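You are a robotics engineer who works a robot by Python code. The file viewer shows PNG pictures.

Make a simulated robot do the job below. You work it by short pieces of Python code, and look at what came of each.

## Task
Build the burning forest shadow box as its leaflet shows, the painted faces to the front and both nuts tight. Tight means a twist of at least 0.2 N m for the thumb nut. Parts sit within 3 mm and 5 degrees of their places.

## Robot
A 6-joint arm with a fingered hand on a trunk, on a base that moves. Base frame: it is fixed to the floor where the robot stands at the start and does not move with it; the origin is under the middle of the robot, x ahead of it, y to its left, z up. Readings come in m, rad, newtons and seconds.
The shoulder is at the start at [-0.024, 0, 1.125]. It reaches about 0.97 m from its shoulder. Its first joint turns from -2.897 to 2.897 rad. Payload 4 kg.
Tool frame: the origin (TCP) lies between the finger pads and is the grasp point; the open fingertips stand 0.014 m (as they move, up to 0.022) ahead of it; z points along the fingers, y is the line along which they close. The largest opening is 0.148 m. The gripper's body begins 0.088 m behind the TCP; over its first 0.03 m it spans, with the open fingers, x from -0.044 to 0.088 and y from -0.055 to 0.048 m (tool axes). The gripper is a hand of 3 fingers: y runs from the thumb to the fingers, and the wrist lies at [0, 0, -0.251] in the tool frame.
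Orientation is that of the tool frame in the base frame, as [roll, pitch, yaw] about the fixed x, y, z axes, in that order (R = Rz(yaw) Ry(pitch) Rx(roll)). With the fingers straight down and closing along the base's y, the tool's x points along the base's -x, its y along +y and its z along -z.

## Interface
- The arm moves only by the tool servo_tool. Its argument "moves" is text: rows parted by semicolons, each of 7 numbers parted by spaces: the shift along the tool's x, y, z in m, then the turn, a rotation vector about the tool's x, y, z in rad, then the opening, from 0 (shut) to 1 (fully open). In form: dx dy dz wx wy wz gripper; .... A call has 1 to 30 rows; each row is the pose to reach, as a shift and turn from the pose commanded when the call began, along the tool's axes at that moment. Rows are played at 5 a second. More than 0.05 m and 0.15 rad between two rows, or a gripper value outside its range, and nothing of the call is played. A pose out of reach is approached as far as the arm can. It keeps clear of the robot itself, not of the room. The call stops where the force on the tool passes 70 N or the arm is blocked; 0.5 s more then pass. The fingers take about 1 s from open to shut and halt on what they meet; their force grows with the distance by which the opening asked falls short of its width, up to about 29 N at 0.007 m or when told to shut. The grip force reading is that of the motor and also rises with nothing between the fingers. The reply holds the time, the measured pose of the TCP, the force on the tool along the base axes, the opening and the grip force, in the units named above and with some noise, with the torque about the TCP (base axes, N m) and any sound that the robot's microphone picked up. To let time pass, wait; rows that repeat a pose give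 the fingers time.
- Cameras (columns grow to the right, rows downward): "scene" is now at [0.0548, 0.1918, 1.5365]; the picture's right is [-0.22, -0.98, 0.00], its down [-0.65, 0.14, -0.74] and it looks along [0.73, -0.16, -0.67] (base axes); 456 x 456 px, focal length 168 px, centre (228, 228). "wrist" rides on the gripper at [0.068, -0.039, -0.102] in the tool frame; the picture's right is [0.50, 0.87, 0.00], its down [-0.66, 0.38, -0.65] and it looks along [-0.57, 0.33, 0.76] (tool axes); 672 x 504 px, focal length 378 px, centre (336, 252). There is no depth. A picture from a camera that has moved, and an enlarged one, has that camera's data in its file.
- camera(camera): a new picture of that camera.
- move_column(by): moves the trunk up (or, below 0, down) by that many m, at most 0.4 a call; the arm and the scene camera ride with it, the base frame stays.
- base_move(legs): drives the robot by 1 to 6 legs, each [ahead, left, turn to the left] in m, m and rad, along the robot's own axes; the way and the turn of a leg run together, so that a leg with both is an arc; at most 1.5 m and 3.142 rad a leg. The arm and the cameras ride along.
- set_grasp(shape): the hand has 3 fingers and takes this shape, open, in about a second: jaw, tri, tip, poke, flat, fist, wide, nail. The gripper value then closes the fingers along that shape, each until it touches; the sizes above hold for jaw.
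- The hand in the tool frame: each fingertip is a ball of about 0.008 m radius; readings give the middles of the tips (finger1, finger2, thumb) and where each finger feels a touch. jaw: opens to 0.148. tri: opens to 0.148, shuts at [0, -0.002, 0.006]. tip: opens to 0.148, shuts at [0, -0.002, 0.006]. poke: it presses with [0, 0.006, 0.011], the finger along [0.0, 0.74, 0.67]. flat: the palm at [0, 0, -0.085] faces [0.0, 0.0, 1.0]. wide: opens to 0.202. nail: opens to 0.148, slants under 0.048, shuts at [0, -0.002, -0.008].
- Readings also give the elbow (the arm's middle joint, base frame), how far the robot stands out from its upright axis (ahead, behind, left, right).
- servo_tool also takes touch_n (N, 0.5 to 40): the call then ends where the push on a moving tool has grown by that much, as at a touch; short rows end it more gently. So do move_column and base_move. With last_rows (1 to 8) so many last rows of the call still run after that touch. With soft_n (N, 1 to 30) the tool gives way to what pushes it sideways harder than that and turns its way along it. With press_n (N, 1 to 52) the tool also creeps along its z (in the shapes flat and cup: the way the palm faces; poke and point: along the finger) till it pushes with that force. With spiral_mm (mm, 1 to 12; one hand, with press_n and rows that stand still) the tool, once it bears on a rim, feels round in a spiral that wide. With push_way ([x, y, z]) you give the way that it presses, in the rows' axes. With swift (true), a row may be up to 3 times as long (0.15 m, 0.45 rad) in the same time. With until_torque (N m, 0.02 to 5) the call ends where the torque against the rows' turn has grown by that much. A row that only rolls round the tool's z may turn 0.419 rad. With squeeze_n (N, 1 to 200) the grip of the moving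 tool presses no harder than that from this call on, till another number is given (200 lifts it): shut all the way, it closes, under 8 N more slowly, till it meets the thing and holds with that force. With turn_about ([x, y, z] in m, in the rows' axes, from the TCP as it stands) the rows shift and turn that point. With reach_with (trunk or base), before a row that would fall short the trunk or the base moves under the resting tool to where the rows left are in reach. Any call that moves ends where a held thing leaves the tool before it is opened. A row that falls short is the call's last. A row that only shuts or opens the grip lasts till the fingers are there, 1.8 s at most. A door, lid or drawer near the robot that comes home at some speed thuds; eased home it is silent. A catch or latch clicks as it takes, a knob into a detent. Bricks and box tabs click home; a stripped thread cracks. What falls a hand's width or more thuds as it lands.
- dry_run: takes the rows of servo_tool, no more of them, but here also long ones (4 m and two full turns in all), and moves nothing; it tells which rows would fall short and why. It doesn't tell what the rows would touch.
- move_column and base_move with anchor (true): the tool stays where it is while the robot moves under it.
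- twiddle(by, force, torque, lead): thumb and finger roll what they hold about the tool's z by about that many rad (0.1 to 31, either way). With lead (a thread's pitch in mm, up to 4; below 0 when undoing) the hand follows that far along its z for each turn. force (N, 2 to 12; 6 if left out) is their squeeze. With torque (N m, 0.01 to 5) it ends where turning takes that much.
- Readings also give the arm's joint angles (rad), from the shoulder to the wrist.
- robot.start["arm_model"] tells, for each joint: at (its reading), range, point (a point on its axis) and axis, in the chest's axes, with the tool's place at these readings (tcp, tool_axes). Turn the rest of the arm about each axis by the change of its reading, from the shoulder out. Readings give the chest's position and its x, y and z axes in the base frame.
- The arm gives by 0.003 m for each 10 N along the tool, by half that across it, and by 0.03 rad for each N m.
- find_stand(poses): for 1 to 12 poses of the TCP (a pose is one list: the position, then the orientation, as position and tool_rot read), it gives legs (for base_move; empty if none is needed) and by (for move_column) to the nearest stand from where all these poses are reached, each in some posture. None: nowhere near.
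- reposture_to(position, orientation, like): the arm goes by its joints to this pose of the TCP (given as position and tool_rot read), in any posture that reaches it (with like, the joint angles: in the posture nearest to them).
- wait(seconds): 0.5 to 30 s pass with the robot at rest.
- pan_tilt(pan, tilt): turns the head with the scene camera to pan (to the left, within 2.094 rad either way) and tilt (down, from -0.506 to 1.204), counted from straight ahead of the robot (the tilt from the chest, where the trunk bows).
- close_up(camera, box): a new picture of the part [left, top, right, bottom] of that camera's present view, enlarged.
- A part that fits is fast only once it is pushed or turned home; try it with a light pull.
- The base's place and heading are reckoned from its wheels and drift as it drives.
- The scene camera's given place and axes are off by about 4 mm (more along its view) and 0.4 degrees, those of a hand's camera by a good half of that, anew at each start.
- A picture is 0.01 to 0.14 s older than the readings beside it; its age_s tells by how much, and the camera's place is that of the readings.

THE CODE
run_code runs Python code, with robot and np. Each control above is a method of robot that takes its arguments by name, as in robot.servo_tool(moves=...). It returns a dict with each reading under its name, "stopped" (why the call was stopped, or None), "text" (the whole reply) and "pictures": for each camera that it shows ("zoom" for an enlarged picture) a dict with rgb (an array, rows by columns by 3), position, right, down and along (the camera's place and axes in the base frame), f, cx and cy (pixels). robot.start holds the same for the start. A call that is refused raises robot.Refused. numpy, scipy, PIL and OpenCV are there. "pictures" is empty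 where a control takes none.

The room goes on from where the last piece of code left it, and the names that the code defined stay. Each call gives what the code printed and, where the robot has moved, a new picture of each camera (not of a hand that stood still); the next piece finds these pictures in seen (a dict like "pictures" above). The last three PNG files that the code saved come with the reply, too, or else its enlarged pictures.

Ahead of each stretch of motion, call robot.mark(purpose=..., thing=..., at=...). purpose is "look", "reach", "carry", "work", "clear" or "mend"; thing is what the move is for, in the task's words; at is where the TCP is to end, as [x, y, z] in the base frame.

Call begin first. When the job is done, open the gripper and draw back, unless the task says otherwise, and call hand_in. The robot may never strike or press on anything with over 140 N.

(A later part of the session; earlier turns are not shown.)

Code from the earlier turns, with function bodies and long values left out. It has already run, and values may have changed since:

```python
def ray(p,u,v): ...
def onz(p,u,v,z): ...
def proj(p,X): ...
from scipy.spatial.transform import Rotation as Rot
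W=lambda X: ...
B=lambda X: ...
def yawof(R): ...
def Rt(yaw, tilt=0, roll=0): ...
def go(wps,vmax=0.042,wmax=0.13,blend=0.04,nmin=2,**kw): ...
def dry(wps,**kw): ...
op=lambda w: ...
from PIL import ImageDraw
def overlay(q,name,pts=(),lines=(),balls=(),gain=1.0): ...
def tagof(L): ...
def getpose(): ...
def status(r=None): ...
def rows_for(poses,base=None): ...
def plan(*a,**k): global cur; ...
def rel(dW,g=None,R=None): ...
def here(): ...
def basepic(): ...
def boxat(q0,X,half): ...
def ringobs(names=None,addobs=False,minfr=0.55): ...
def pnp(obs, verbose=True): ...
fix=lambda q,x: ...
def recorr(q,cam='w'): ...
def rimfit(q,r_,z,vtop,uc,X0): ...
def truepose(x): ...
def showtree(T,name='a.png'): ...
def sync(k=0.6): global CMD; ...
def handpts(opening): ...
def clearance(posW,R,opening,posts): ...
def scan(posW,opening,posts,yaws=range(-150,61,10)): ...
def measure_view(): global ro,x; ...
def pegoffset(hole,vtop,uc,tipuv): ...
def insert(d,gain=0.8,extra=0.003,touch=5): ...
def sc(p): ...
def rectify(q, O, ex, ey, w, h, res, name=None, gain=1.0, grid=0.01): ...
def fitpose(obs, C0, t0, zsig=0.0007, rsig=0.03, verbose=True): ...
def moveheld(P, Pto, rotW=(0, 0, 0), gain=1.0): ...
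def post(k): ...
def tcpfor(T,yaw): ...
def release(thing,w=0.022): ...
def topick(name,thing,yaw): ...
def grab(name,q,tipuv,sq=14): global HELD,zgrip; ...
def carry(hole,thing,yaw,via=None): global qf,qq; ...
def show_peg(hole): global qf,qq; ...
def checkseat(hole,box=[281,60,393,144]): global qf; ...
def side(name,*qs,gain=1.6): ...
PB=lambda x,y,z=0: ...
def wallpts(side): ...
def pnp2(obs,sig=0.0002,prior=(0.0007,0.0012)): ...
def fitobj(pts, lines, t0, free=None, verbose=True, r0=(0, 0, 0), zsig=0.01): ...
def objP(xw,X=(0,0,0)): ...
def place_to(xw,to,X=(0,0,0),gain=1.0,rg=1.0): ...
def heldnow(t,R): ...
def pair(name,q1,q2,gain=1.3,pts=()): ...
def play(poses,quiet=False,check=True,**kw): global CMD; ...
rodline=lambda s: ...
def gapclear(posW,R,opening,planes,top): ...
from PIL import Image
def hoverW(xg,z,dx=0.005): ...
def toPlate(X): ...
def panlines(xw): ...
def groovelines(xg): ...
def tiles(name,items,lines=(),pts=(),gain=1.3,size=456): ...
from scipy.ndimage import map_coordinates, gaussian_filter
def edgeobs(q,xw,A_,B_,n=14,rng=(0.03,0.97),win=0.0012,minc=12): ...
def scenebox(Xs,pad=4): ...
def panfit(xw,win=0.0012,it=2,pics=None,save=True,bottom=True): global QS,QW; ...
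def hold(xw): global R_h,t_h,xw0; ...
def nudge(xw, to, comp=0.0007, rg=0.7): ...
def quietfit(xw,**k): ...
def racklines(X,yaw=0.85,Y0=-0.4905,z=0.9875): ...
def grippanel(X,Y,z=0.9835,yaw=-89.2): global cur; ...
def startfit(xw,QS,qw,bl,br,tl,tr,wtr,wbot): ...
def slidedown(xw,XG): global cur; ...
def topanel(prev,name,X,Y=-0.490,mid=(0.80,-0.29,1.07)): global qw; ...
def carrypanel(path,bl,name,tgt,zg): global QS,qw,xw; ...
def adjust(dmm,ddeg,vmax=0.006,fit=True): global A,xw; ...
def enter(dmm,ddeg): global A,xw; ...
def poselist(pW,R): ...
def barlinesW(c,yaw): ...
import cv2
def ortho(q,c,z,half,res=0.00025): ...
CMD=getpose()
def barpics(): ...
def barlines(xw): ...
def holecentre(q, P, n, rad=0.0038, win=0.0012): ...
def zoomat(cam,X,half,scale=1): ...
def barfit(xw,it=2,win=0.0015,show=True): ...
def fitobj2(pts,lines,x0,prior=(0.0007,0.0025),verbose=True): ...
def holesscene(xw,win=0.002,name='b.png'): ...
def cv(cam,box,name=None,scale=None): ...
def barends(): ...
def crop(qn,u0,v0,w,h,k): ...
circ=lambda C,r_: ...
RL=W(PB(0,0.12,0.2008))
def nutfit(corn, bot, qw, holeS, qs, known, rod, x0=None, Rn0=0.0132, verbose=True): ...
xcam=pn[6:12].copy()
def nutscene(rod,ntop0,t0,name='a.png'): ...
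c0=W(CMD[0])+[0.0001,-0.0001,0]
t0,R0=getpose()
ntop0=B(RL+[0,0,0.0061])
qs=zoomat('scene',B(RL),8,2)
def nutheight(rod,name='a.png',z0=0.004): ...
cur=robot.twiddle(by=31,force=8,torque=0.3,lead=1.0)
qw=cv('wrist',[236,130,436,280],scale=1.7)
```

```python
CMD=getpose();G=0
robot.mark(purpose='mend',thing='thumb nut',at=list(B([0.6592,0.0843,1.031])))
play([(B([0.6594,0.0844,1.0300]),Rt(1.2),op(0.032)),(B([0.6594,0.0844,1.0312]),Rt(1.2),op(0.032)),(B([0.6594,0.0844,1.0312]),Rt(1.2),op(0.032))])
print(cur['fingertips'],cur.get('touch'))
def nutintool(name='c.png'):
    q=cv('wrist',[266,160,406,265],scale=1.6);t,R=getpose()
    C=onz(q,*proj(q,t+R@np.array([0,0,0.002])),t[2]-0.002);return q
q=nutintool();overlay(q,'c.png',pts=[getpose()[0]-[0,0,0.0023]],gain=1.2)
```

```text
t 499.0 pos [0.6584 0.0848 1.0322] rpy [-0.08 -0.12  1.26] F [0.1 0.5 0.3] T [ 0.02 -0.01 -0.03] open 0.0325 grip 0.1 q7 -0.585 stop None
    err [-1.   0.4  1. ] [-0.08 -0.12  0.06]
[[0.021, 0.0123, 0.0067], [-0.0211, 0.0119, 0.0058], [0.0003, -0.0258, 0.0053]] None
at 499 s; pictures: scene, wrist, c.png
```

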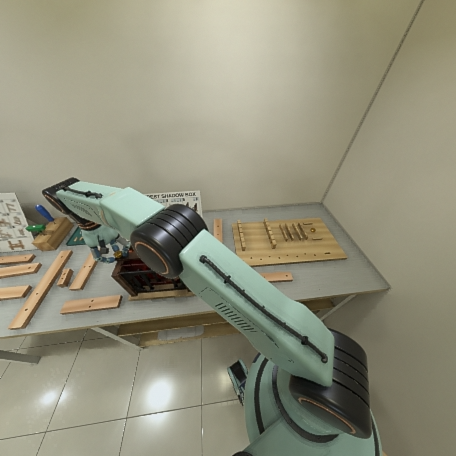

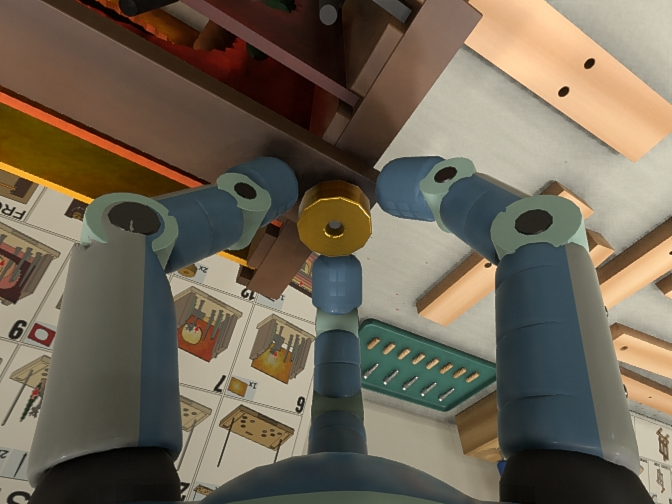

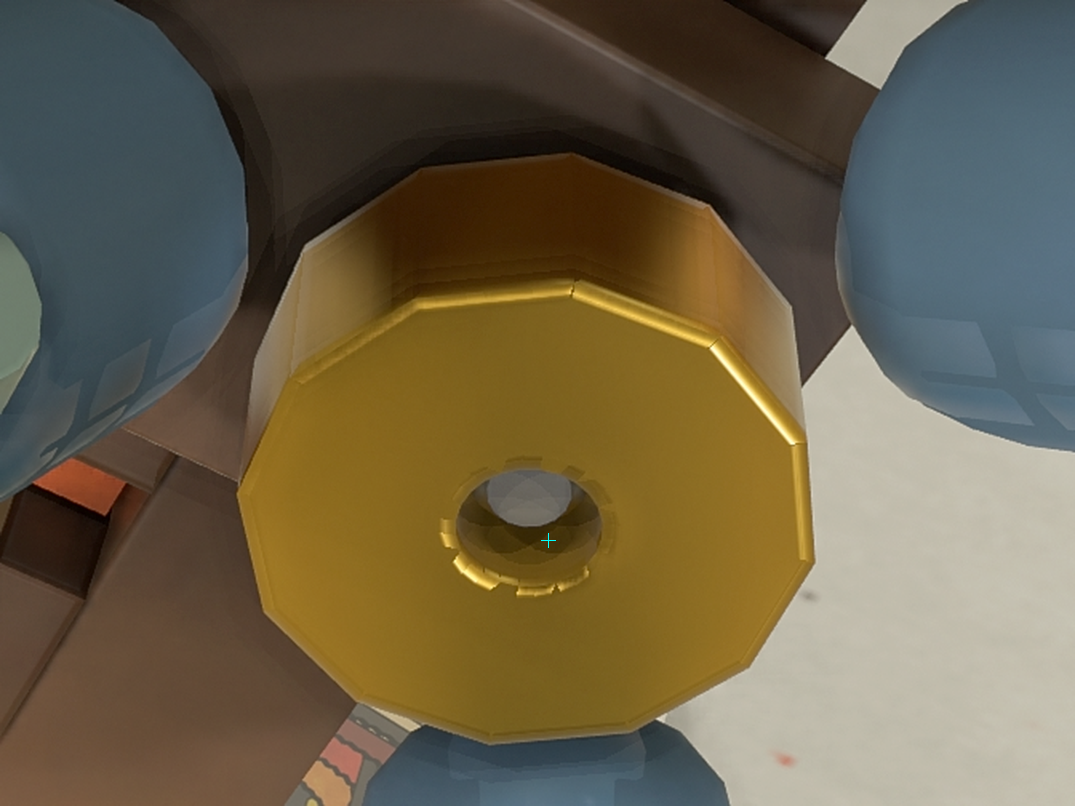

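```python
robot.mark(purpose='work',thing='thumb nut',at=list(B([RL[0],RL[1],1.030])))
cur=robot.twiddle(by=19,force=8,torque=0.3,lead=0.8)
print(cur['text']);print(here(),yawof(getpose()[1]))
nutheight(RL,z0=0.0012)
qw=cv('wrist',[236,130,436,280],scale=1.7);overlay(qw,'c.png',gain=1.2)
```

```text
clock: 552.5
position: [0.6162, 0.252, 1.0288]
tool_rot: [-3.138, -0.005, 1.802]
wrist_force: [0.7, 0.0, 0.2]
mean force: [0.83, 0.82, 0.11]
wrist_torque: [0.02, 0.0, -0.05]
opening: 0.0277
grip_force: 0.0
shape: tip
fingertips: [[0.0153, 0.0122, 0.005], [-0.0137, 0.0138, 0.0052], [0.0003, -0.0208, 0.0045]]
joint angles: [-0.599, 0.857, 0.0, 0.794, -0.072, 1.381, 1.031]
elbow: [0.5104, -0.0774, 1.3039]
trunk travel left (down, up): [-0.275, 0.042]
robot x, y, heading: [0.4095, -0.3706, 0.656]
stands out: [0.599, 0.278, 0.478, 0.26]
chest position: [0.3688, -0.4056, 1.1295]
chest axes: [[0.7867, 0.603, -0.1322], [-0.6083, 0.7937, 0.0], [0.105, 0.0805, 0.9912]]
head pan, tilt: [-0.471, 0.801]
stops so far: 1
fingers rolled: 7.784
strokes: 7
stopped: the twist at the wrist rose to the torque asked for
[0.6602 0.0827 1.0279] [ -0.1752   0.134  -91.7424]
nut top - rod tip [-0.11  0.12  1.51] 35
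at 553 s; pictures: scene, wrist, a.png, c.png
```

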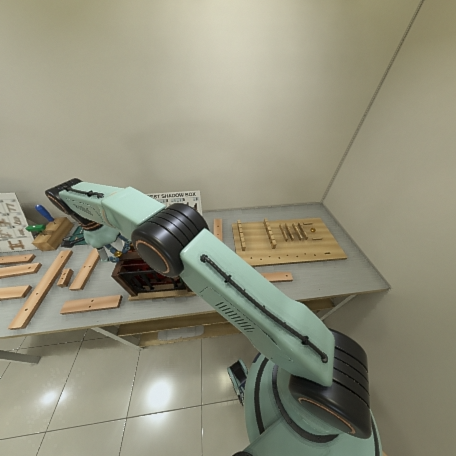

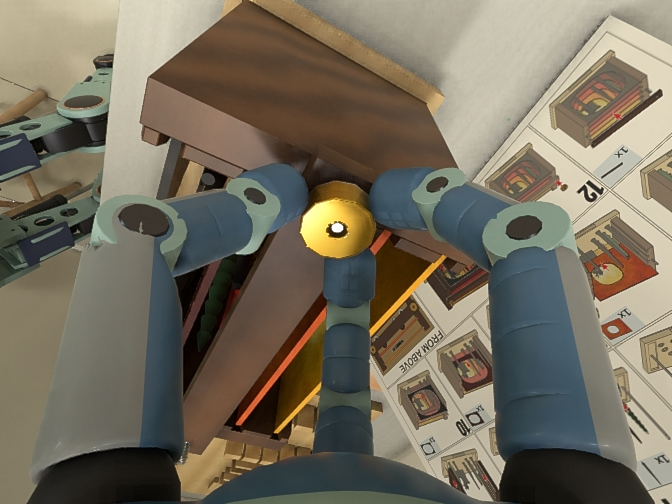

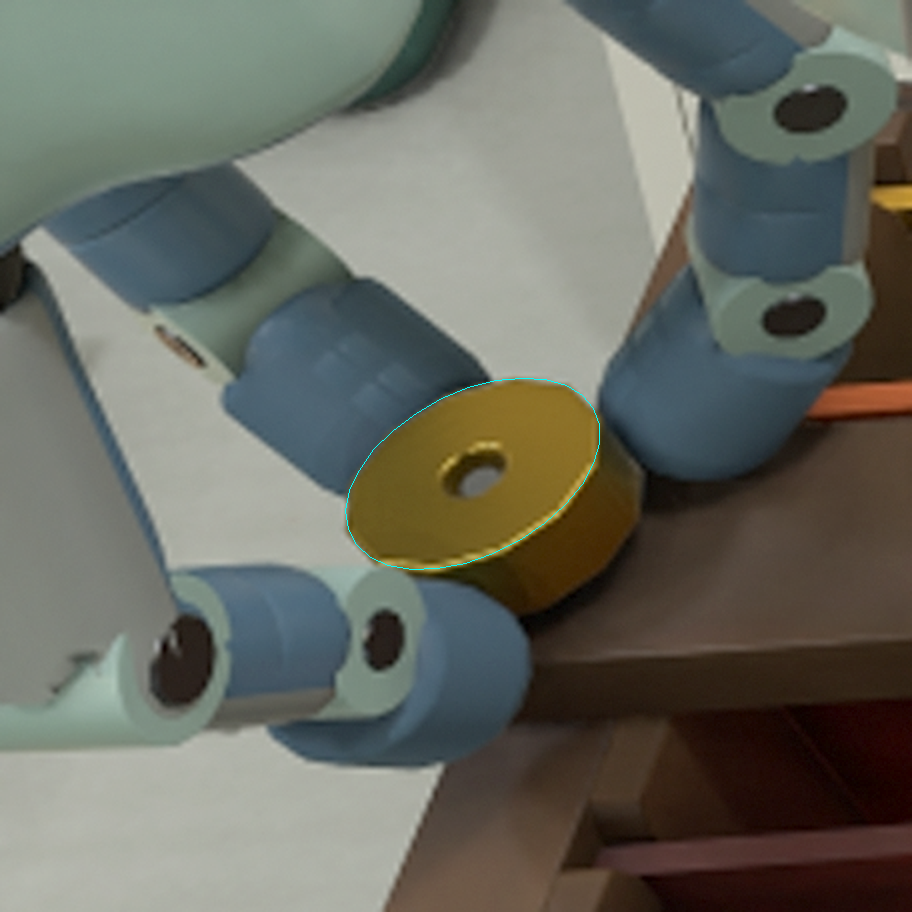

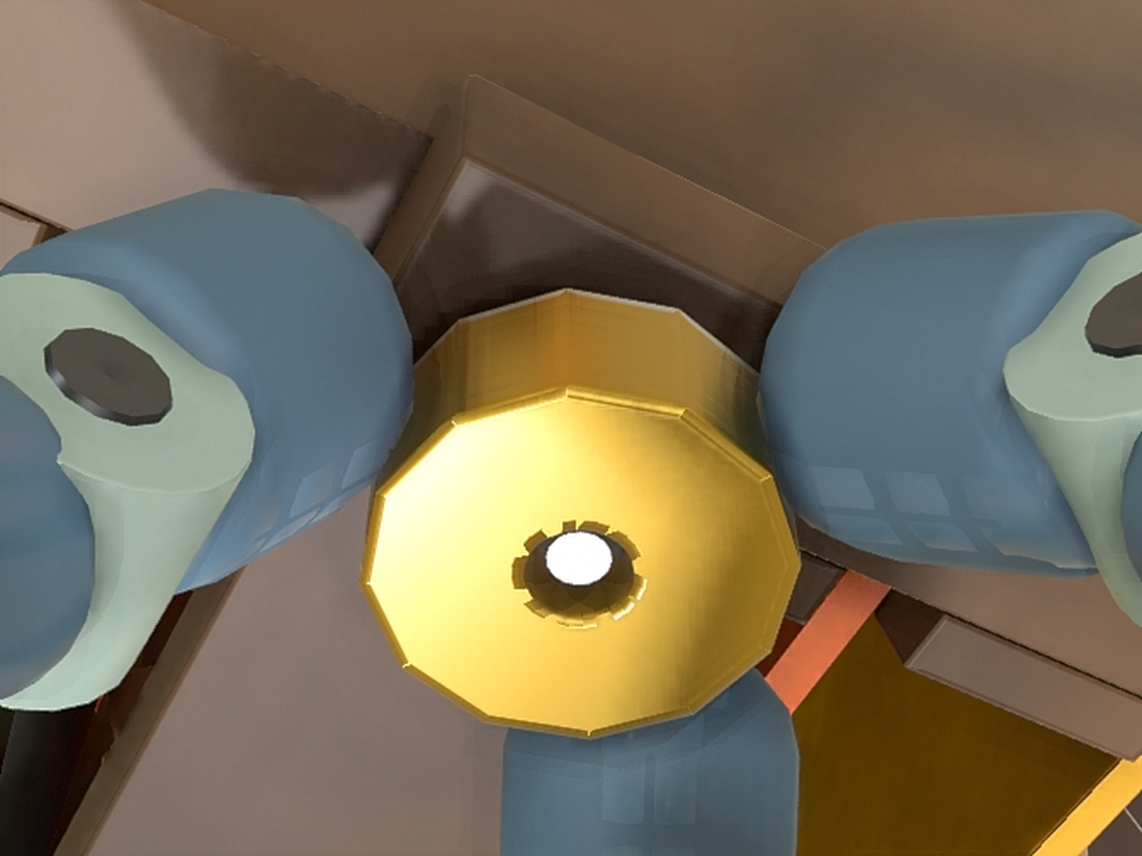

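```python
def nutpose(z0=0.002,name='c.png',verbose=True):
    # nut's top centre in the tool frame and its turn (deg, W, mod 30) from the silhouette of its top face's far half and the hole
    q=cv('wrist',[276,170,396,270],scale=1.5);t,R=getpose();img=gaussian_filter(q['rgb'].astype(float),(1,1,0))
    gold=(img[...,0]-img[...,2])/(img.sum(2)+30)
    def outline(p):
        a=p[3]+np.arange(12)*np.pi/6;P=np.r_[np.c_[p[0]+0.0132*np.cos(a),p[1]+0.0132*np.sin(a),np.full(12,p[2]+0.0004)],np.c_[p[0]+0.0132*np.cos(a),p[1]+0.0132*np.sin(a),np.full(12,p[2]+0.0113)]]
        return proj(q,t+P@R.T)
    def score(p):
        uv=outline(p).astype(np.float32);h=uv[cv2.convexHull(uv,returnPoints=False)[:,0]].astype(float);c=h.mean(0);S=0
        for a,b in zip(h,np.roll(h,-1,0)):
            L=np.linalg.norm(b-a);n=np.array([(b-a)[1],-(b-a)[0]])/L;n*=np.sign(n@(a-c));ts=np.linspace(.04,.96,12)[:,None];P=a+(b-a)*ts
            v=lambda d:map_coordinates(gold,[(P+n*d)[:,1]-.5,(P+n*d)[:,0]-.5],order=1,mode='nearest')
            S+=L*np.clip(v(-W_[0])-v(W_[0]),-.1,0.15).mean()
        return -S
    from scipy.optimize import minimize
    best=None
    for a0 in np.radians([0,10,20]):
        p=np.array([0,0,z0,a0]);sc=np.array([.001,.001,.001,.1])
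        for w in(25,10,3):
            W_=[w];r=minimize(lambda y:score(p+y*sc),np.zeros(4),method='Nelder-Mead',options=dict(initial_simplex=np.r_[np.zeros((1,4)),np.eye(4)*w/20],xatol=.01,fatol=.01));p=p+r.x*sc
        if best is None or r.fun<best[0]: best=(r.fun,p)
    p=best[1];d=W(R@[np.cos(p[3]),np.sin(p[3]),0]);angW=np.degrees(np.arctan2(d[1],d[0]))%30
    uv=outline(p);im=Image.fromarray(q['rgb']);dr=ImageDraw.Draw(im)
    for k in(0,12): dr.line([tuple(z) for z in uv[k:k+12]]+[tuple(uv[k])],fill=(0,255,255))
    im.save(name);print('nut top in tool',(p[:3]*1000).round(2),'turn W',angW.round(1),'offset W',(W(R@[p[0],p[1],0])*1000).round(2));return p,angW
p,a0_=nutpose(0.0005)
```

```text
nut top in tool [ 1.01 -0.66  0.05] turn W 1.0 offset W [-0.62  1.03  0.  ]
at 553 s; pictures: c.png
```

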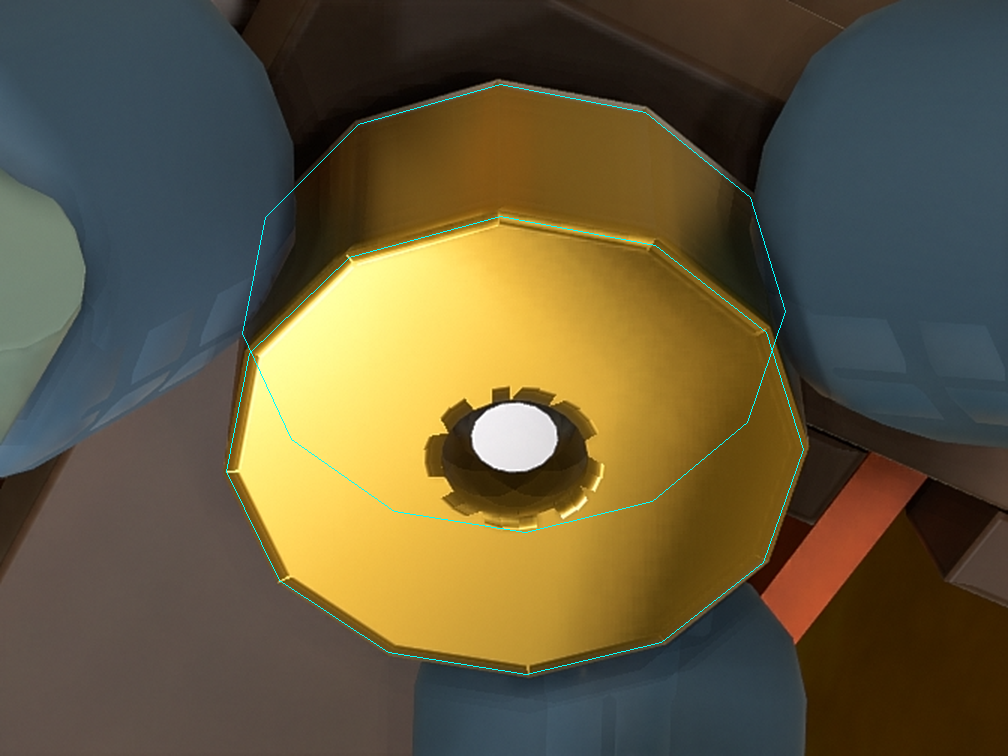

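```python
CMD=getpose();G=op(0.0277);h0=here()
pt=h0+[-0.0005,0.0008,0.0019]
play([(B(h0+[0,0,0.0008]),Rt(-91.7),op(0.034)),(B(pt),Rt(-88),op(0.034)),(B(pt),Rt(-79),op(0.034)),(B(pt),Rt(-74),op(0.034))])
p,a0_=nutpose(0.002)
play([rel([0,0,0],0)],squeeze_n=24)
for i in range(3):
    if cur['grip_force']>19: break
    cur=robot.wait(seconds=0.5)
print(cur['text'])
p,a1_=nutpose(0.002,name='a.png')
```

```text
t 553.7 pos [0.6598 0.0831 1.029 ] rpy [ -0.21   0.11 -73.95] F [-0.   0.6  0.4] T [0.01 0.03 0.  ] open 0.0325 grip 0.0 q7 0.721 stop None
    err [ 0.1 -0.4 -0.8] [-0.21  0.11  0.05]
nut top in tool [ 0.81 -0.28  1.48] turn W 1.3 offset W [-0.49  0.7   0.  ]
t 554.6 pos [0.6598 0.0832 1.0289] rpy [ -0.22   0.1  -74.06] F [-1.4 -0.3  0.1] T [ 0.04 -0.01 -0.04] open 0.0199 grip 16.8 q7 0.723 stop None
    ['mean force: [-0.17, 0.08, 0.23]', 'touch: [[0.0121, 0.0073, 0.0066], [-0.0108, 0.0059, 0.0056], [-0.0007, -0.0132, 0.0063]]']
    err [ 0.1 -0.3 -0.9] [-0.22  0.1  -0.06]
clock: 556.1
position: [0.6155, 0.2506, 1.0276]
tool_rot: [-3.135, -0.002, 2.112]
wrist_force: [-0.3, -0.3, 0.5]
mean force: [-1.02, -0.13, 0.28]
wrist_torque: [0.0, -0.02, -0.02]
opening: 0.0202
grip_force: 16.6
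shape: tip
fingertips: [[0.016, 0.0101, 0.0063], [-0.0143, 0.0095, 0.0059], [-0.0008, -0.0179, 0.0062]]
touch: [[0.0128, 0.0077, 0.0056], [-0.0111, 0.0063, 0.0048], [-0.0014, -0.0118, 0.005]]
joint angles: [-0.6, 0.859, 0.0, 0.787, -0.072, 1.388, 0.724]
elbow: [0.5104, -0.0774, 1.3039]
trunk travel left (down, up): [-0.275, 0.042]
robot x, y, heading: [0.4095, -0.3706, 0.656]
stands out: [0.596, 0.278, 0.469, 0.26]
chest position: [0.3688, -0.4055, 1.1295]
chest axes: [[0.7867, 0.6029, -0.1323], [-0.6083, 0.7937, -0.0001], [0.105, 0.0806, 0.9912]]
head pan, tilt: [-0.471, 0.801]
stops so far: 1
nut top in tool [ 0.71 -0.17  0.92] turn W 1.6 offset W [-0.36  0.64  0.  ]
at 556 s; pictures: scene, wrist, c.png, a.png
```

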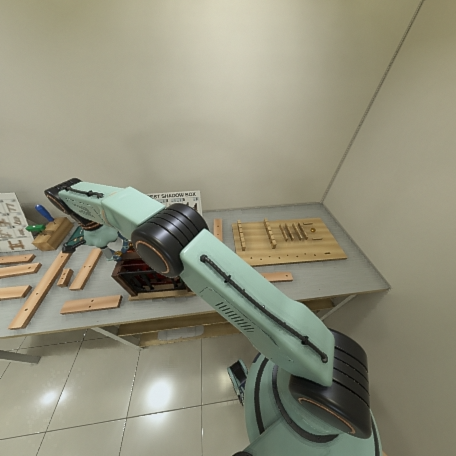

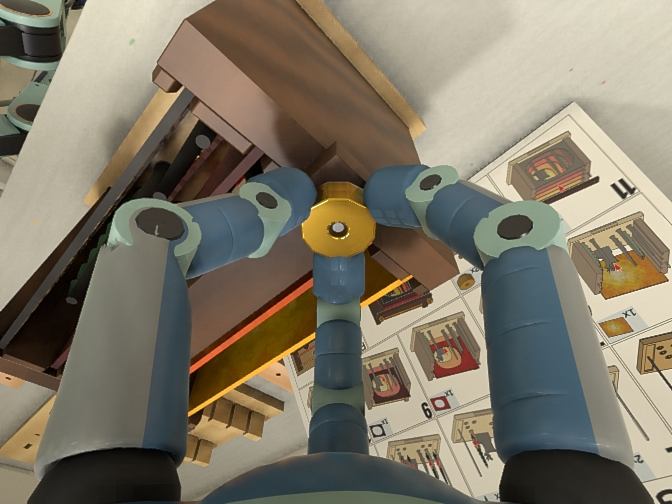

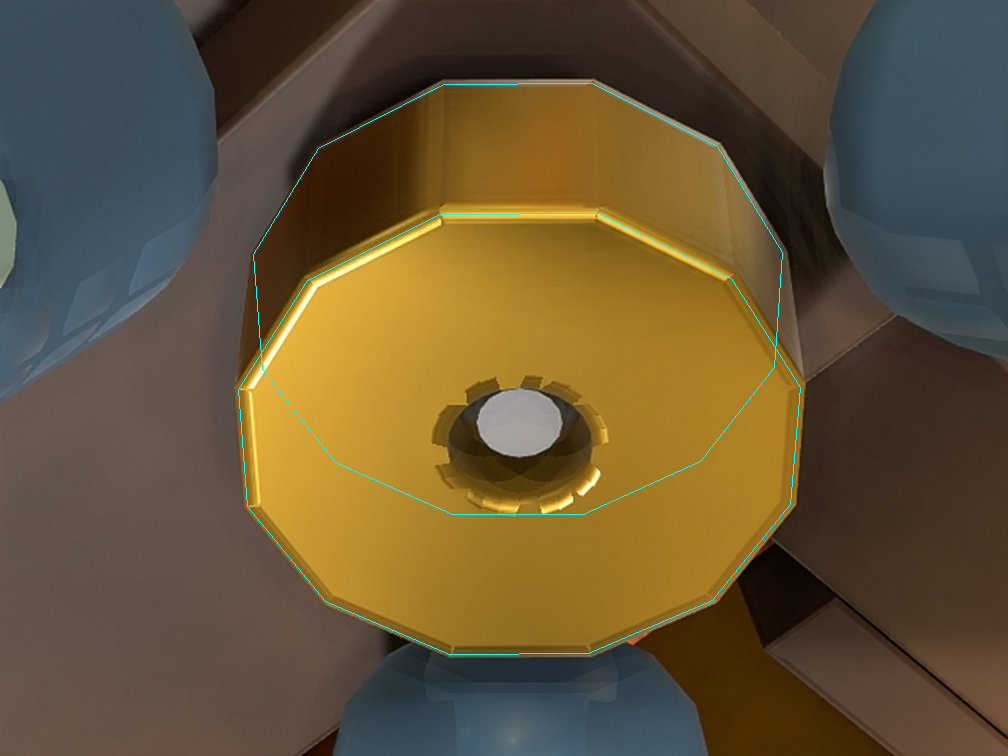

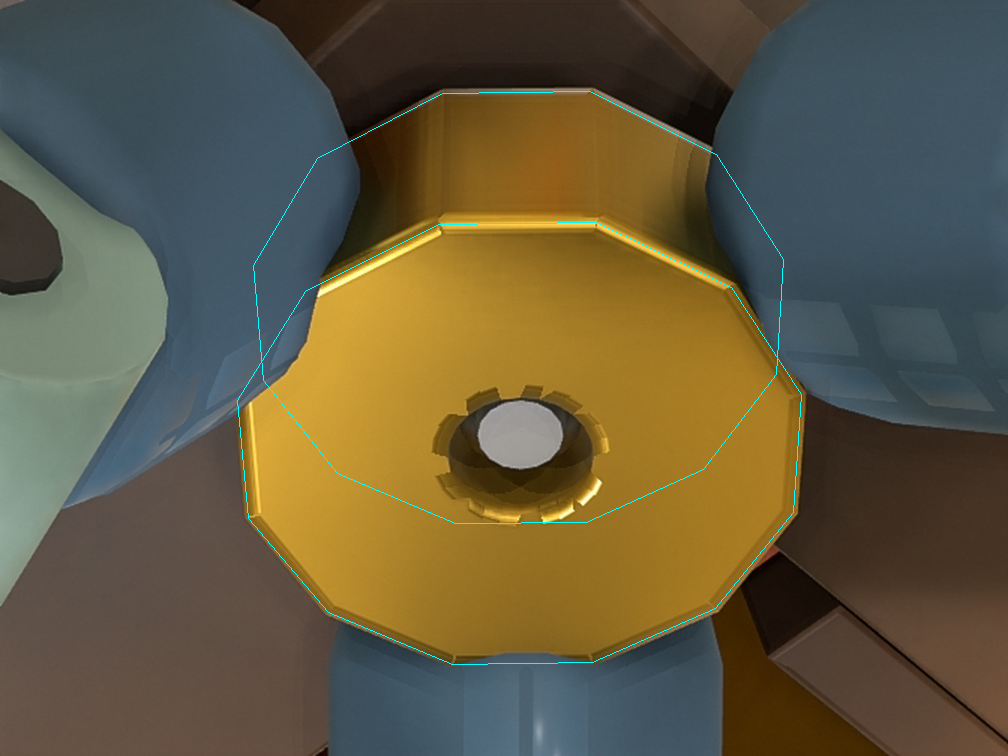

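```python
def twist(total,step=0.04,tq=0.3):
    n=int(round(total/step));R0=CMD[1];t0=CMD[0]
    return play([(t0,R0@Rot.from_rotvec([0,0,step*k]).as_matrix(),0) for k in range(1,n+1)],check=False,until_torque=tq)
twist(0.8)
print(cur['text'])
p,a2_=nutpose(0.001,name='a.png')
```

```text
t 559.0 pos [0.6604 0.0825 1.0289] rpy [ -0.18  -0.19 -92.48] F [ 1.3 -0.8 -0.6] T [0.04 0.05 0.31] open 0.0208 grip 24.2 q7 1.045 stop stopped in row 9: the torque grew by the amount asked; the commanded pose is now the measured one
    ['touch: [[0.0119, 0.0057, 0.005], [-0.0106, 0.007, 0.0055], [0.0012, -0.0127, 0.0056]]', 'stopped in row 9: the torque grew by the amount asked; the commanded pose is now the measured one']
    err [0. 0. 0.] [0. 0. 0.]
clock: 559.0
position: [0.616, 0.2501, 1.0273]
tool_rot: [-3.137, 0.003, 1.789]
wrist_force: [1.5, -0.4, -0.6]
wrist_torque: [0.03, 0.06, 0.31]
opening: 0.0208
grip_force: 24.2
shape: tip
fingertips: [[0.0161, 0.0079, 0.0049], [-0.0129, 0.011, 0.0047], [-0.0008, -0.0179, 0.0062]]
touch: [[0.0119, 0.0057, 0.005], [-0.0106, 0.007, 0.0055], [0.0012, -0.0127, 0.0056]]
joint angles: [-0.6, 0.862, 0.0, 0.782, -0.075, 1.393, 1.045]
elbow: [0.5102, -0.0781, 1.308]
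joints allow a turn about the tool's z of: [1.92, -4.014]
trunk travel left (down, up): [-0.275, 0.042]
robot x, y, heading: [0.4095, -0.3705, 0.656]
stands out: [0.597, 0.278, 0.479, 0.26]
chest position: [0.3689, -0.4056, 1.1296]
chest axes: [[0.7867, 0.603, -0.1323], [-0.6083, 0.7937, 0.0001], [0.105, 0.0804, 0.9912]]
head pan, tilt: [-0.471, 0.801]
stops so far: 1
stopped in row 9: the torque grew by the amount asked; the commanded pose is now the measured one
nut top in tool [ 1.22 -0.61  0.84] turn W 0.2 offset W [-0.56  1.24 -0.  ]
at 559 s; pictures: scene, wrist, a.png
```

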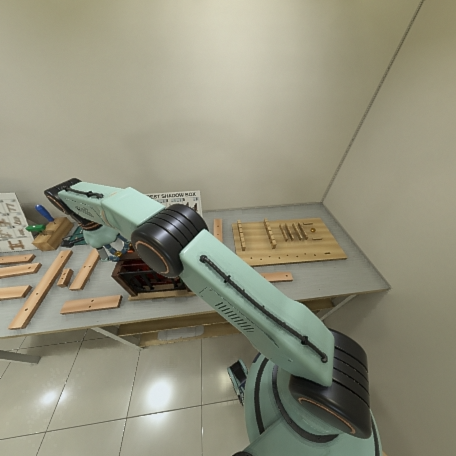

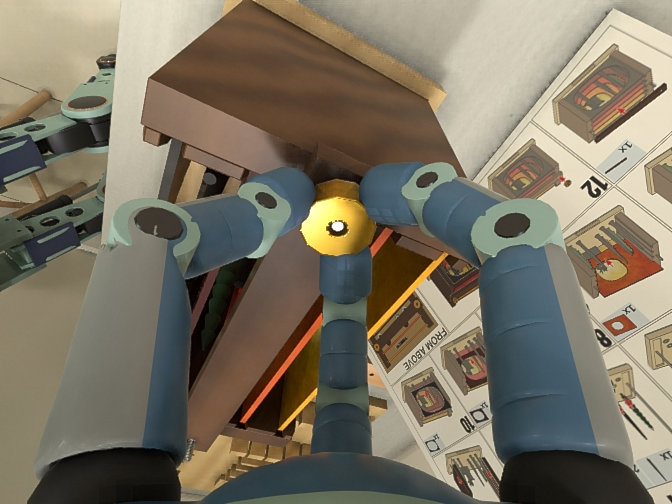

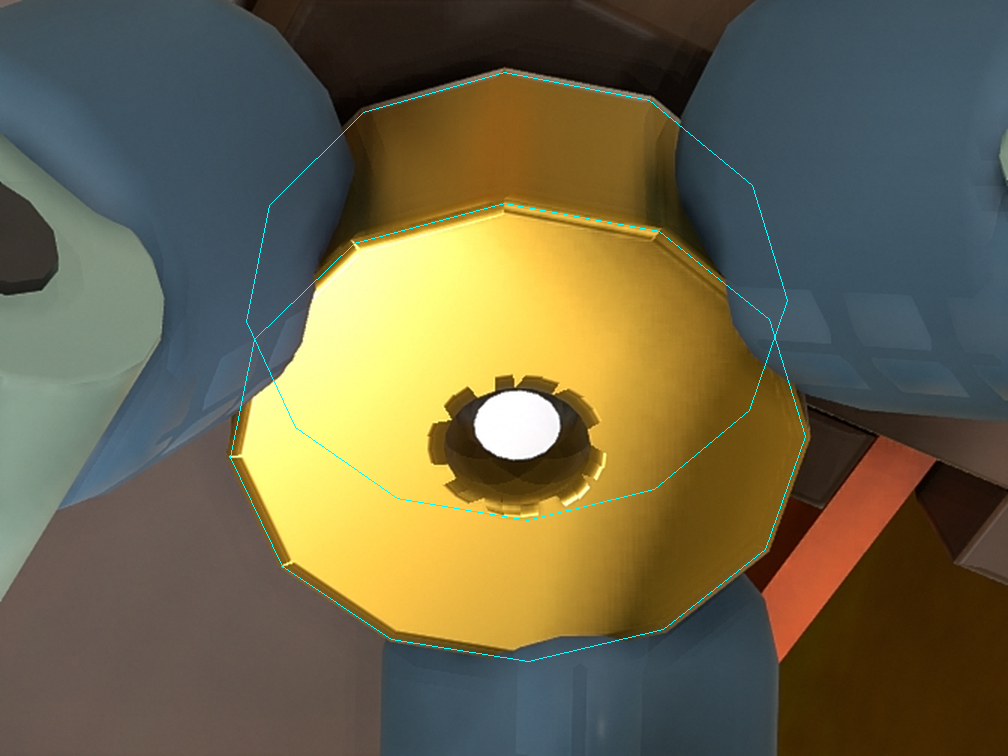

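```python
h0=here();N2=np.array([0.895,-0.830,0.834])
robot.mark(purpose='clear',thing='thumb nut',at=list(B([h0[0],h0[1],1.06])))
play([(CMD[0],Rt(-87),0),(CMD[0]+[0,0,0.0005],Rt(-82),op(0.036)),(CMD[0]+[0,0,0.0005],Rt(-82),op(0.036))],quiet=True)
print(cur['fingertips'],cur['wrist_torque'])
robot.mark(purpose='reach',thing='second thumb nut',at=list(B([N2[0],N2[1],0.836])))
go([((h0[0],h0[1],1.05),Rt(-82),op(0.038)),((h0[0]+0.005,h0[1]-0.02,1.075),None,None),((0.72,-0.26,1.07),None,None),((0.86,-0.75,0.95),None,None),((N2[0]-0.001,N2[1],0.89),Rt(-15),op(0.04)),((N2[0]-0.001,N2[1],0.854),Rt(-15),op(0.04))],blend=[0.008,0.02,0.12,0.08,0.02])
sync(0.6)
p,a_=nutpose(0.02)
print(here(),cur['fingertips'])
QS=cv('scene',[105,225,205,325],scale=2.4);overlay(QS,'a.png',gain=1.3)
```

```text
[[0.0225, 0.013, 0.006], [-0.0206, 0.0136, 0.0061], [-0.0004, -0.0257, 0.0064]] [-0.03, -0.03, 0.01]
t 566.0 pos [ 0.8838 -0.8322  0.855 ] rpy [  0.2   -0.12 -15.53] F [-0.4  0.6  0.3] T [ 0.02  0.03 -0.01] open 0.04 grip 0.1 q7 -1.876 stop None
    err [-10.2  -2.2   1. ] [ 0.2  -0.12 -0.53]
nut top in tool [ 1.39  1.   20.42] turn W 26.6 offset W [-1.07  1.33  0.  ]
[ 0.8838 -0.8322  0.855 ] [[0.0241, 0.0136, 0.0051], [-0.0235, 0.0125, 0.0059], [0.0001, -0.0283, 0.006]]
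at 566 s; pictures: scene, wrist, c.png, a.png
```

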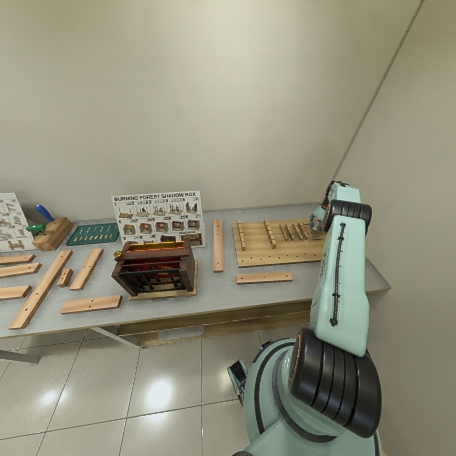

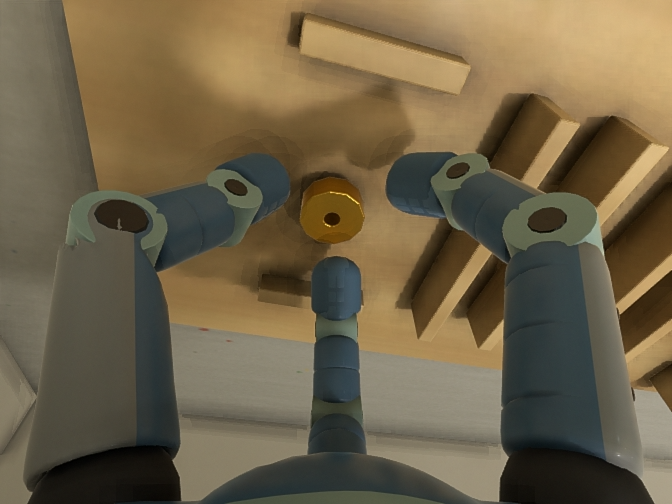

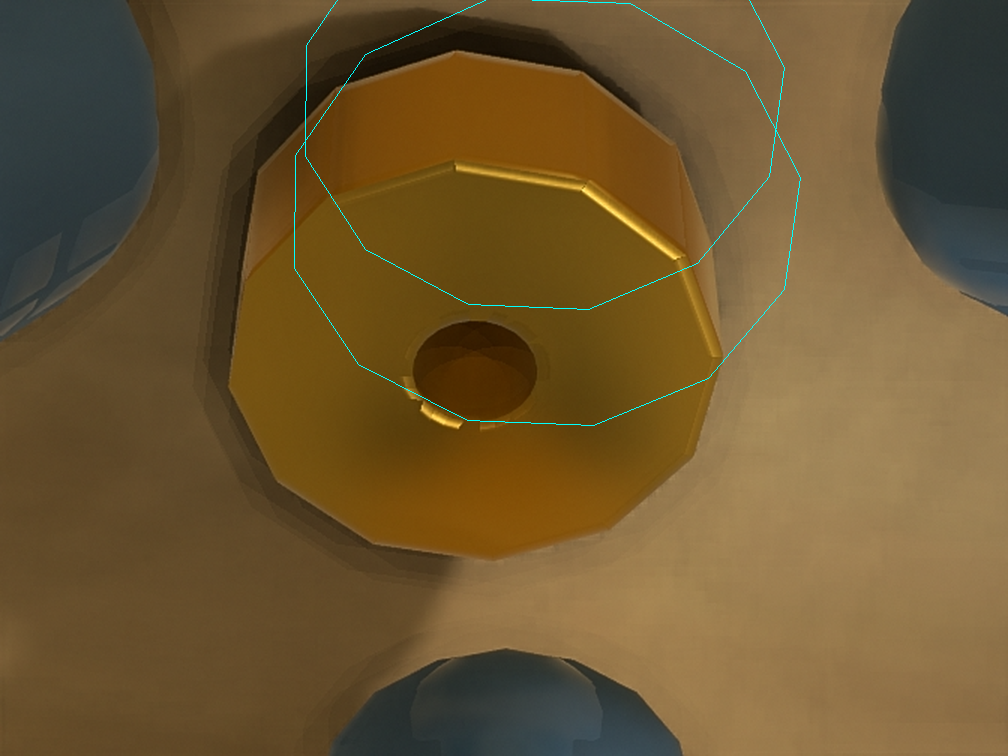

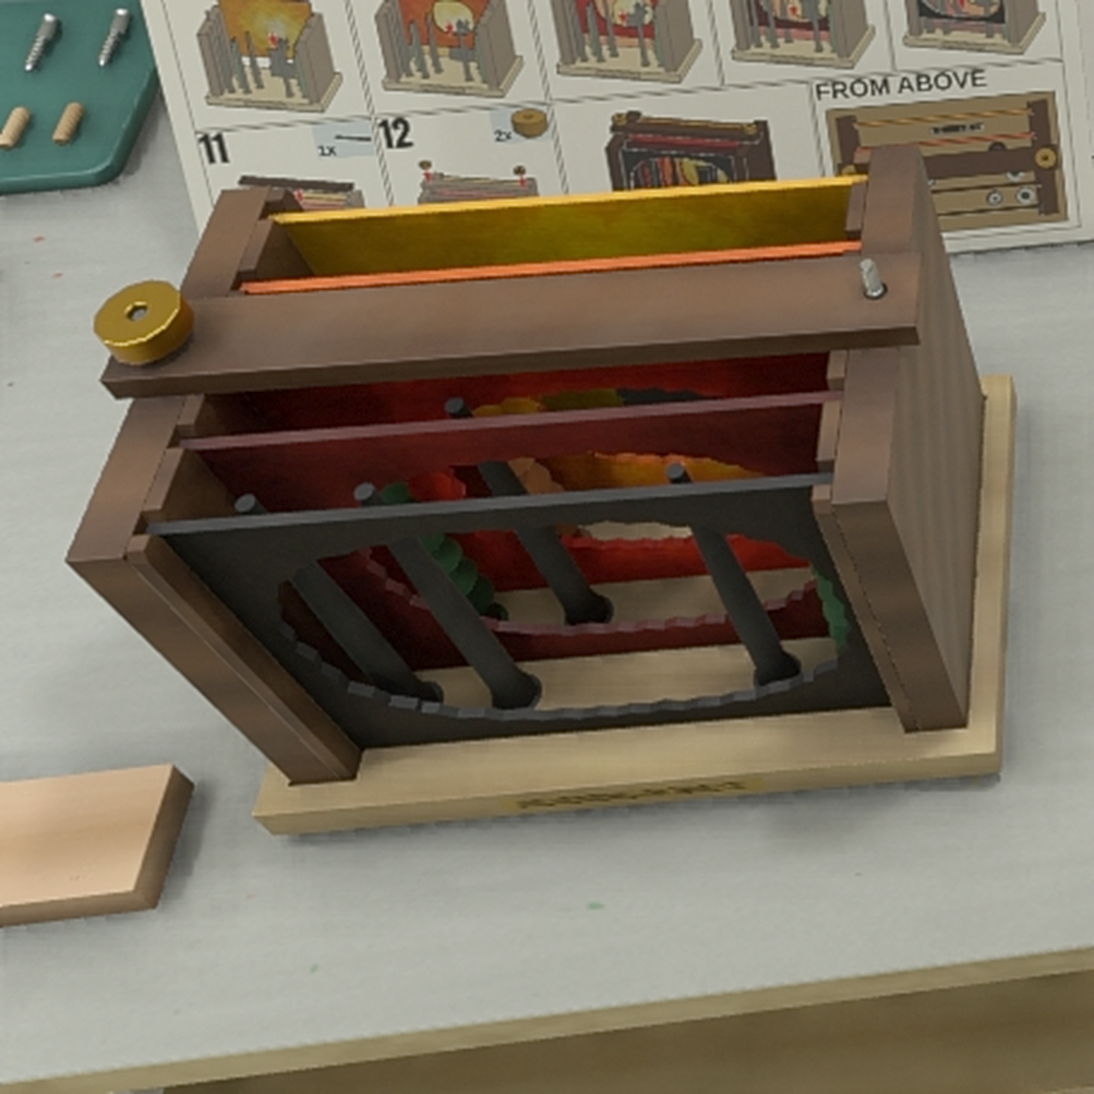

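```python
sync(1.0)
qn=cv('wrist',[276,170,396,270],scale=1.5)
C=onz(qn,475,370,0.834)
for w in(0.0015,0.001): C,r_,m=holecentre(qn,C,np.array([0,0,1.]),rad=0.0033,win=w)
N2w=W(C);print(N2w,r_,m)
ang=[np.degrees(np.arctan2(*(W(onz(qn,u,v,0.8337))-N2w)[1::-1])) for u,v in((456,163),(587,183),(723,358),(229,385),(494,559))];print(np.round(ang,1),np.round(np.array(ang)%30,1),[np.linalg.norm(W(onz(qn,u,v,0.8337))-N2w).round(4) for u,v in((723,358),(229,385))])
```

```text
[ 0.8929 -0.832   0.834 ] 0.00331803735818932 36
[-161.7  168.1  107.5  -71.    18.8] [18.3 18.1 17.5 19.  18.8] [np.float64(0.0133), np.float64(0.0132)]
at 566 s; pictures: 1044_zoom.png
```

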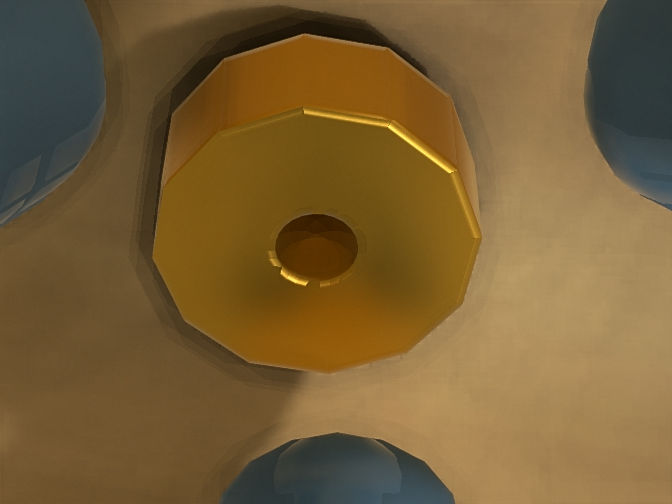

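```python
go([((N2w[0]-0.0003,N2w[1],0.851),Rt(3),None),((N2w[0]-0.0003,N2w[1],0.8358),Rt(3),None)],vmax=0.006,wmax=0.12,blend=0.003,touch_n=3)
qn=cv('wrist',[256,160,416,280],scale=1.5);t,R=getpose()
C=t-[0,0,t[2]-0.834]
for w in(0.002,0.001): C,r_,m=holecentre(qn,C,np.array([0,0,1.]),rad=0.0033,win=w)
offs=W(C-t);print(offs*1000,r_,m,cur['fingertips'])
if not cur['stopped'] and np.hypot(*offs[:2])<0.0025:
    play([rel([0,0,0],0)],squeeze_n=10)
    if cur['grip_force']<6: cur=robot.wait(seconds=0.5)
    print(cur['text'])
qn=cv('wrist',[236,150,436,300],scale=1.6);overlay(qn,'a.png')
```

```text
t 567.9 pos [ 0.894  -0.8317  0.8356] rpy [-0.27  0.16  2.9 ] F [-0.   0.2 -0.2] T [-0.04  0.01  0.01] open 0.04 grip 0.1 q7 -2.175 stop None
    err [ 1.3  0.3 -0.2] [-0.27  0.16 -0.1 ]
[-0.966  -1.3503 -1.6422] 0.0032928160748234344 36 [[0.0241, 0.0136, 0.0051], [-0.0235, 0.0125, 0.0059], [0.0001, -0.0283, 0.006]]
t 569.3 pos [ 0.894  -0.8317  0.8356] rpy [-0.27  0.17  2.9 ] F [ 0.3 -0.2 -0.2] T [-0.01  0.03 -0.01] open 0.0224 grip 6.6 q7 -2.175 stop None
    ['mean force: [-0.04, -0.12, 0.1]', 'touch: [[0.0113, 0.006, 0.0054], [-0.0124, 0.0071, 0.0066], [0.0016, -0.0123, 0.006]]']
    err [ 1.3  0.3 -0.2] [-0.27  0.17 -0.1 ]
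clock: 569.3
position: [1.08, -0.5698, 0.8363]
tool_rot: [-3.135, -0.003, -2.827]
wrist_force: [0.3, -0.1, -0.2]
mean force: [-0.04, -0.12, 0.1]
wrist_torque: [-0.02, 0.03, -0.01]
opening: 0.0224
grip_force: 6.6
shape: tip
fingertips: [[0.0158, 0.0094, 0.0054], [-0.0165, 0.0105, 0.0063], [0.0002, -0.0177, 0.0057]]
touch: [[0.0113, 0.006, 0.0054], [-0.0124, 0.0071, 0.0066], [0.0016, -0.0123, 0.006]]
joint angles: [0.913, 1.267, 0.0, 0.579, 0.106, 1.216, -2.175]
elbow: [0.7585, -0.4759, 1.1712]
joints allow a turn about the tool's z of: [5.061, -0.698]
trunk travel left (down, up): [-0.275, 0.042]
robot x, y, heading: [0.4095, -0.3706, 0.656]
stands out: [0.471, 0.278, 0.359, 0.625]
chest position: [0.3688, -0.4056, 1.1295]
chest axes: [[0.7867, 0.603, -0.1322], [-0.6083, 0.7937, 0.0], [0.105, 0.0804, 0.9912]]
head pan, tilt: [-0.471, 0.801]
stops so far: 1
at 569 s; pictures: scene, wrist, a.png
```

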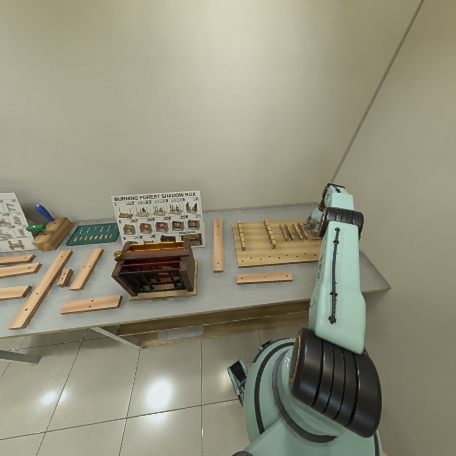

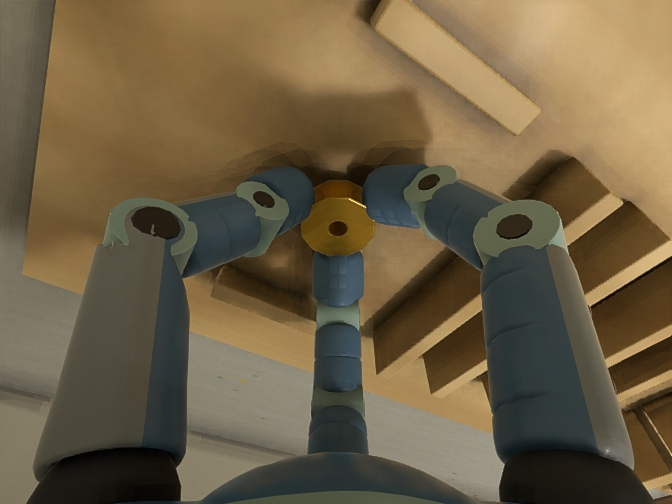

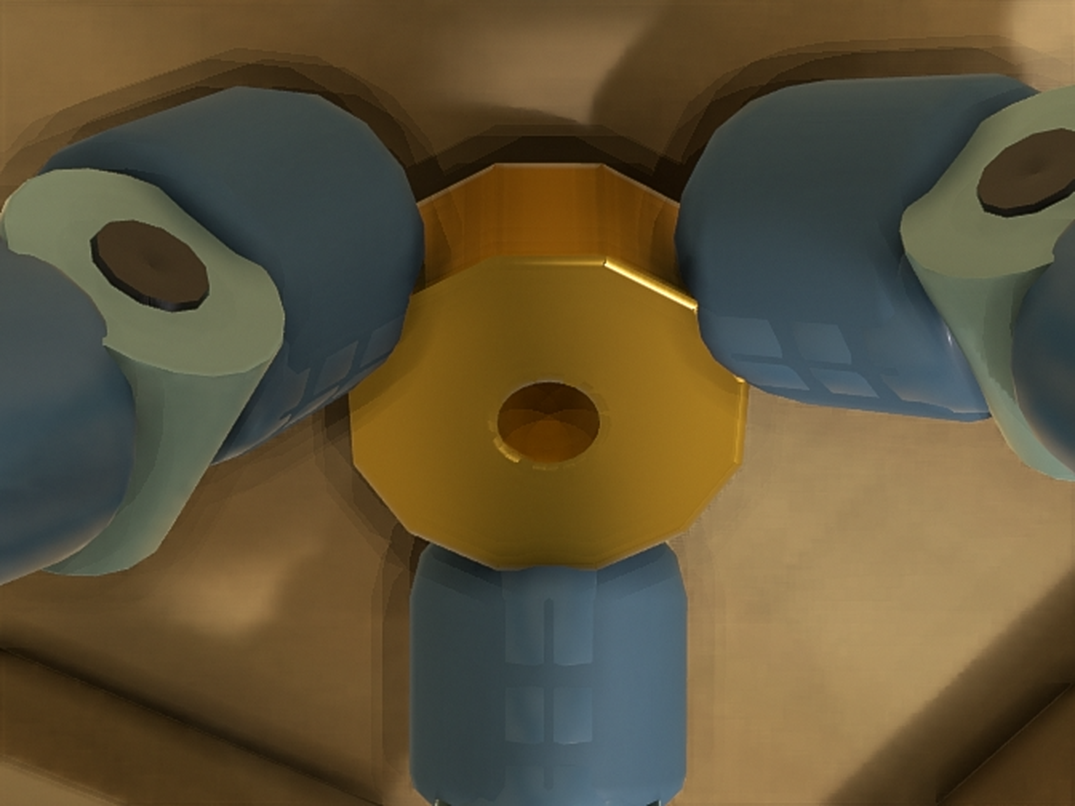

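```python
sync(0.7)
h=here();print(h, W(CMD[0]), yawof(CMD[1]))
wps=[(B([h[0],h[1],0.90]),CMD[1],0),(B([0.80,-0.60,1.04]),Rt(35),0),(B([0.705,-0.28,1.09]),Rt(85),0),(B([0.662,-0.157,1.075]),Rt(102),0),(B([0.662,-0.157,1.060]),Rt(102),0)]
dry(wps)
```

```text
[ 0.894  -0.8317  0.8356] [ 0.8936 -0.8318  0.8357] [-0.186   0.116   2.9312]
28 rows: would fall short: row 4, 5, 6, 7, 8, 9, 10, 11, 12 (row 4: the arm is stretched; short by 0.037 m and 0.0 rad; another posture of the arm reaches the last pose; with reach_with the robot looks for a place from which the rows are in reach)
fingertips at the last pose, as now bent (base frame): [[0.651, 0.178, 1.054], [0.635, 0.206, 1.054], [0.668, 0.204, 1.054]]
at 569 s; pictures: scene, wrist
```

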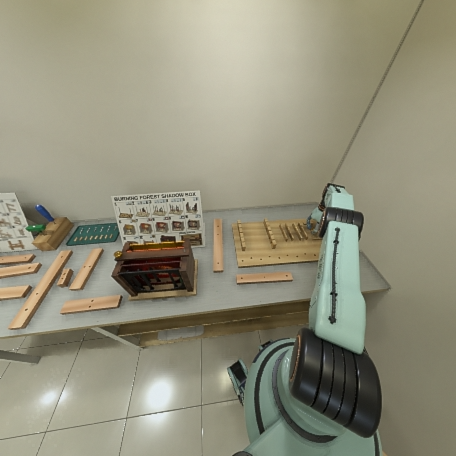

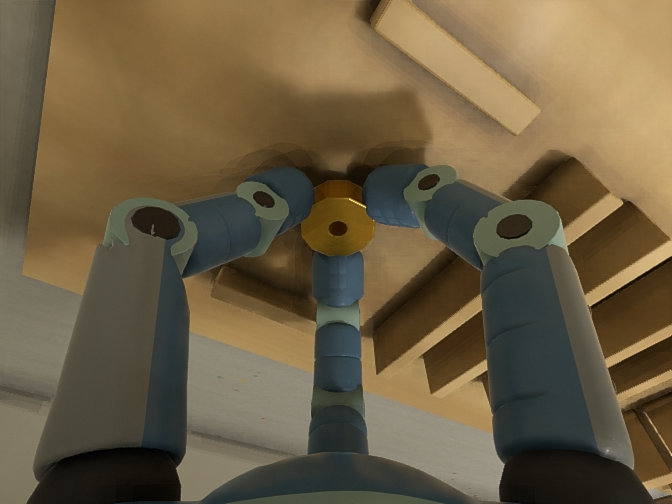

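```python
for z1,dx in[(0.875,0.0),(0.89,-0.008),(0.90,-0.015)]:
    wps=[(B([h[0],h[1],0.855]),CMD[1],0),(B([h[0]+dx,h[1]-dx*0.6,z1]),CMD[1],0),(B([0.80,-0.66,0.99]),Rt(20),0),(B([0.705,-0.30,1.09]),Rt(80),0),(B([0.662,-0.157,1.075]),Rt(102),0),(B([0.662,-0.157,1.060]),Rt(102),0)]
    dry(wps)
```

```text
29 rows: would fall short: row 4, 5, 6, 7, 8, 9, 10, 11, 12 (row 4: the arm is stretched; short by 0.038 m and 0.0 rad; another posture of the arm reaches the last pose; with reach_with the robot looks for a place from which the rows are in reach)
fingertips at the last pose, as now bent (base frame): [[0.651, 0.178, 1.054], [0.635, 0.206, 1.054], [0.668, 0.204, 1.054]]
29 rows: would fall short: row 4, 5, 6, 7, 8, 9, 10, 11, 12 (row 4: the arm is stretched; short by 0.038 m and 0.0 rad; another posture of the arm reaches the last pose; with reach_with the robot looks for a place from which the rows are in reach)
fingertips at the last pose, as now bent (base frame): [[0.651, 0.178, 1.054], [0.635, 0.206, 1.054], [0.668, 0.204, 1.054]]
29 rows: would fall short: row 4, 5, 6, 7, 8, 9, 10, 11, 12 (row 4: the arm is stretched; short by 0.039 m and 0.0 rad; another posture of the arm reaches the last pose; with reach_with the robot looks for a place from which the rows are in reach)
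fingertips at the last pose, as now bent (base frame): [[0.651, 0.178, 1.054], [0.635, 0.206, 1.054], [0.668, 0.204, 1.054]]
at 569 s; pictures: scene, wrist
```

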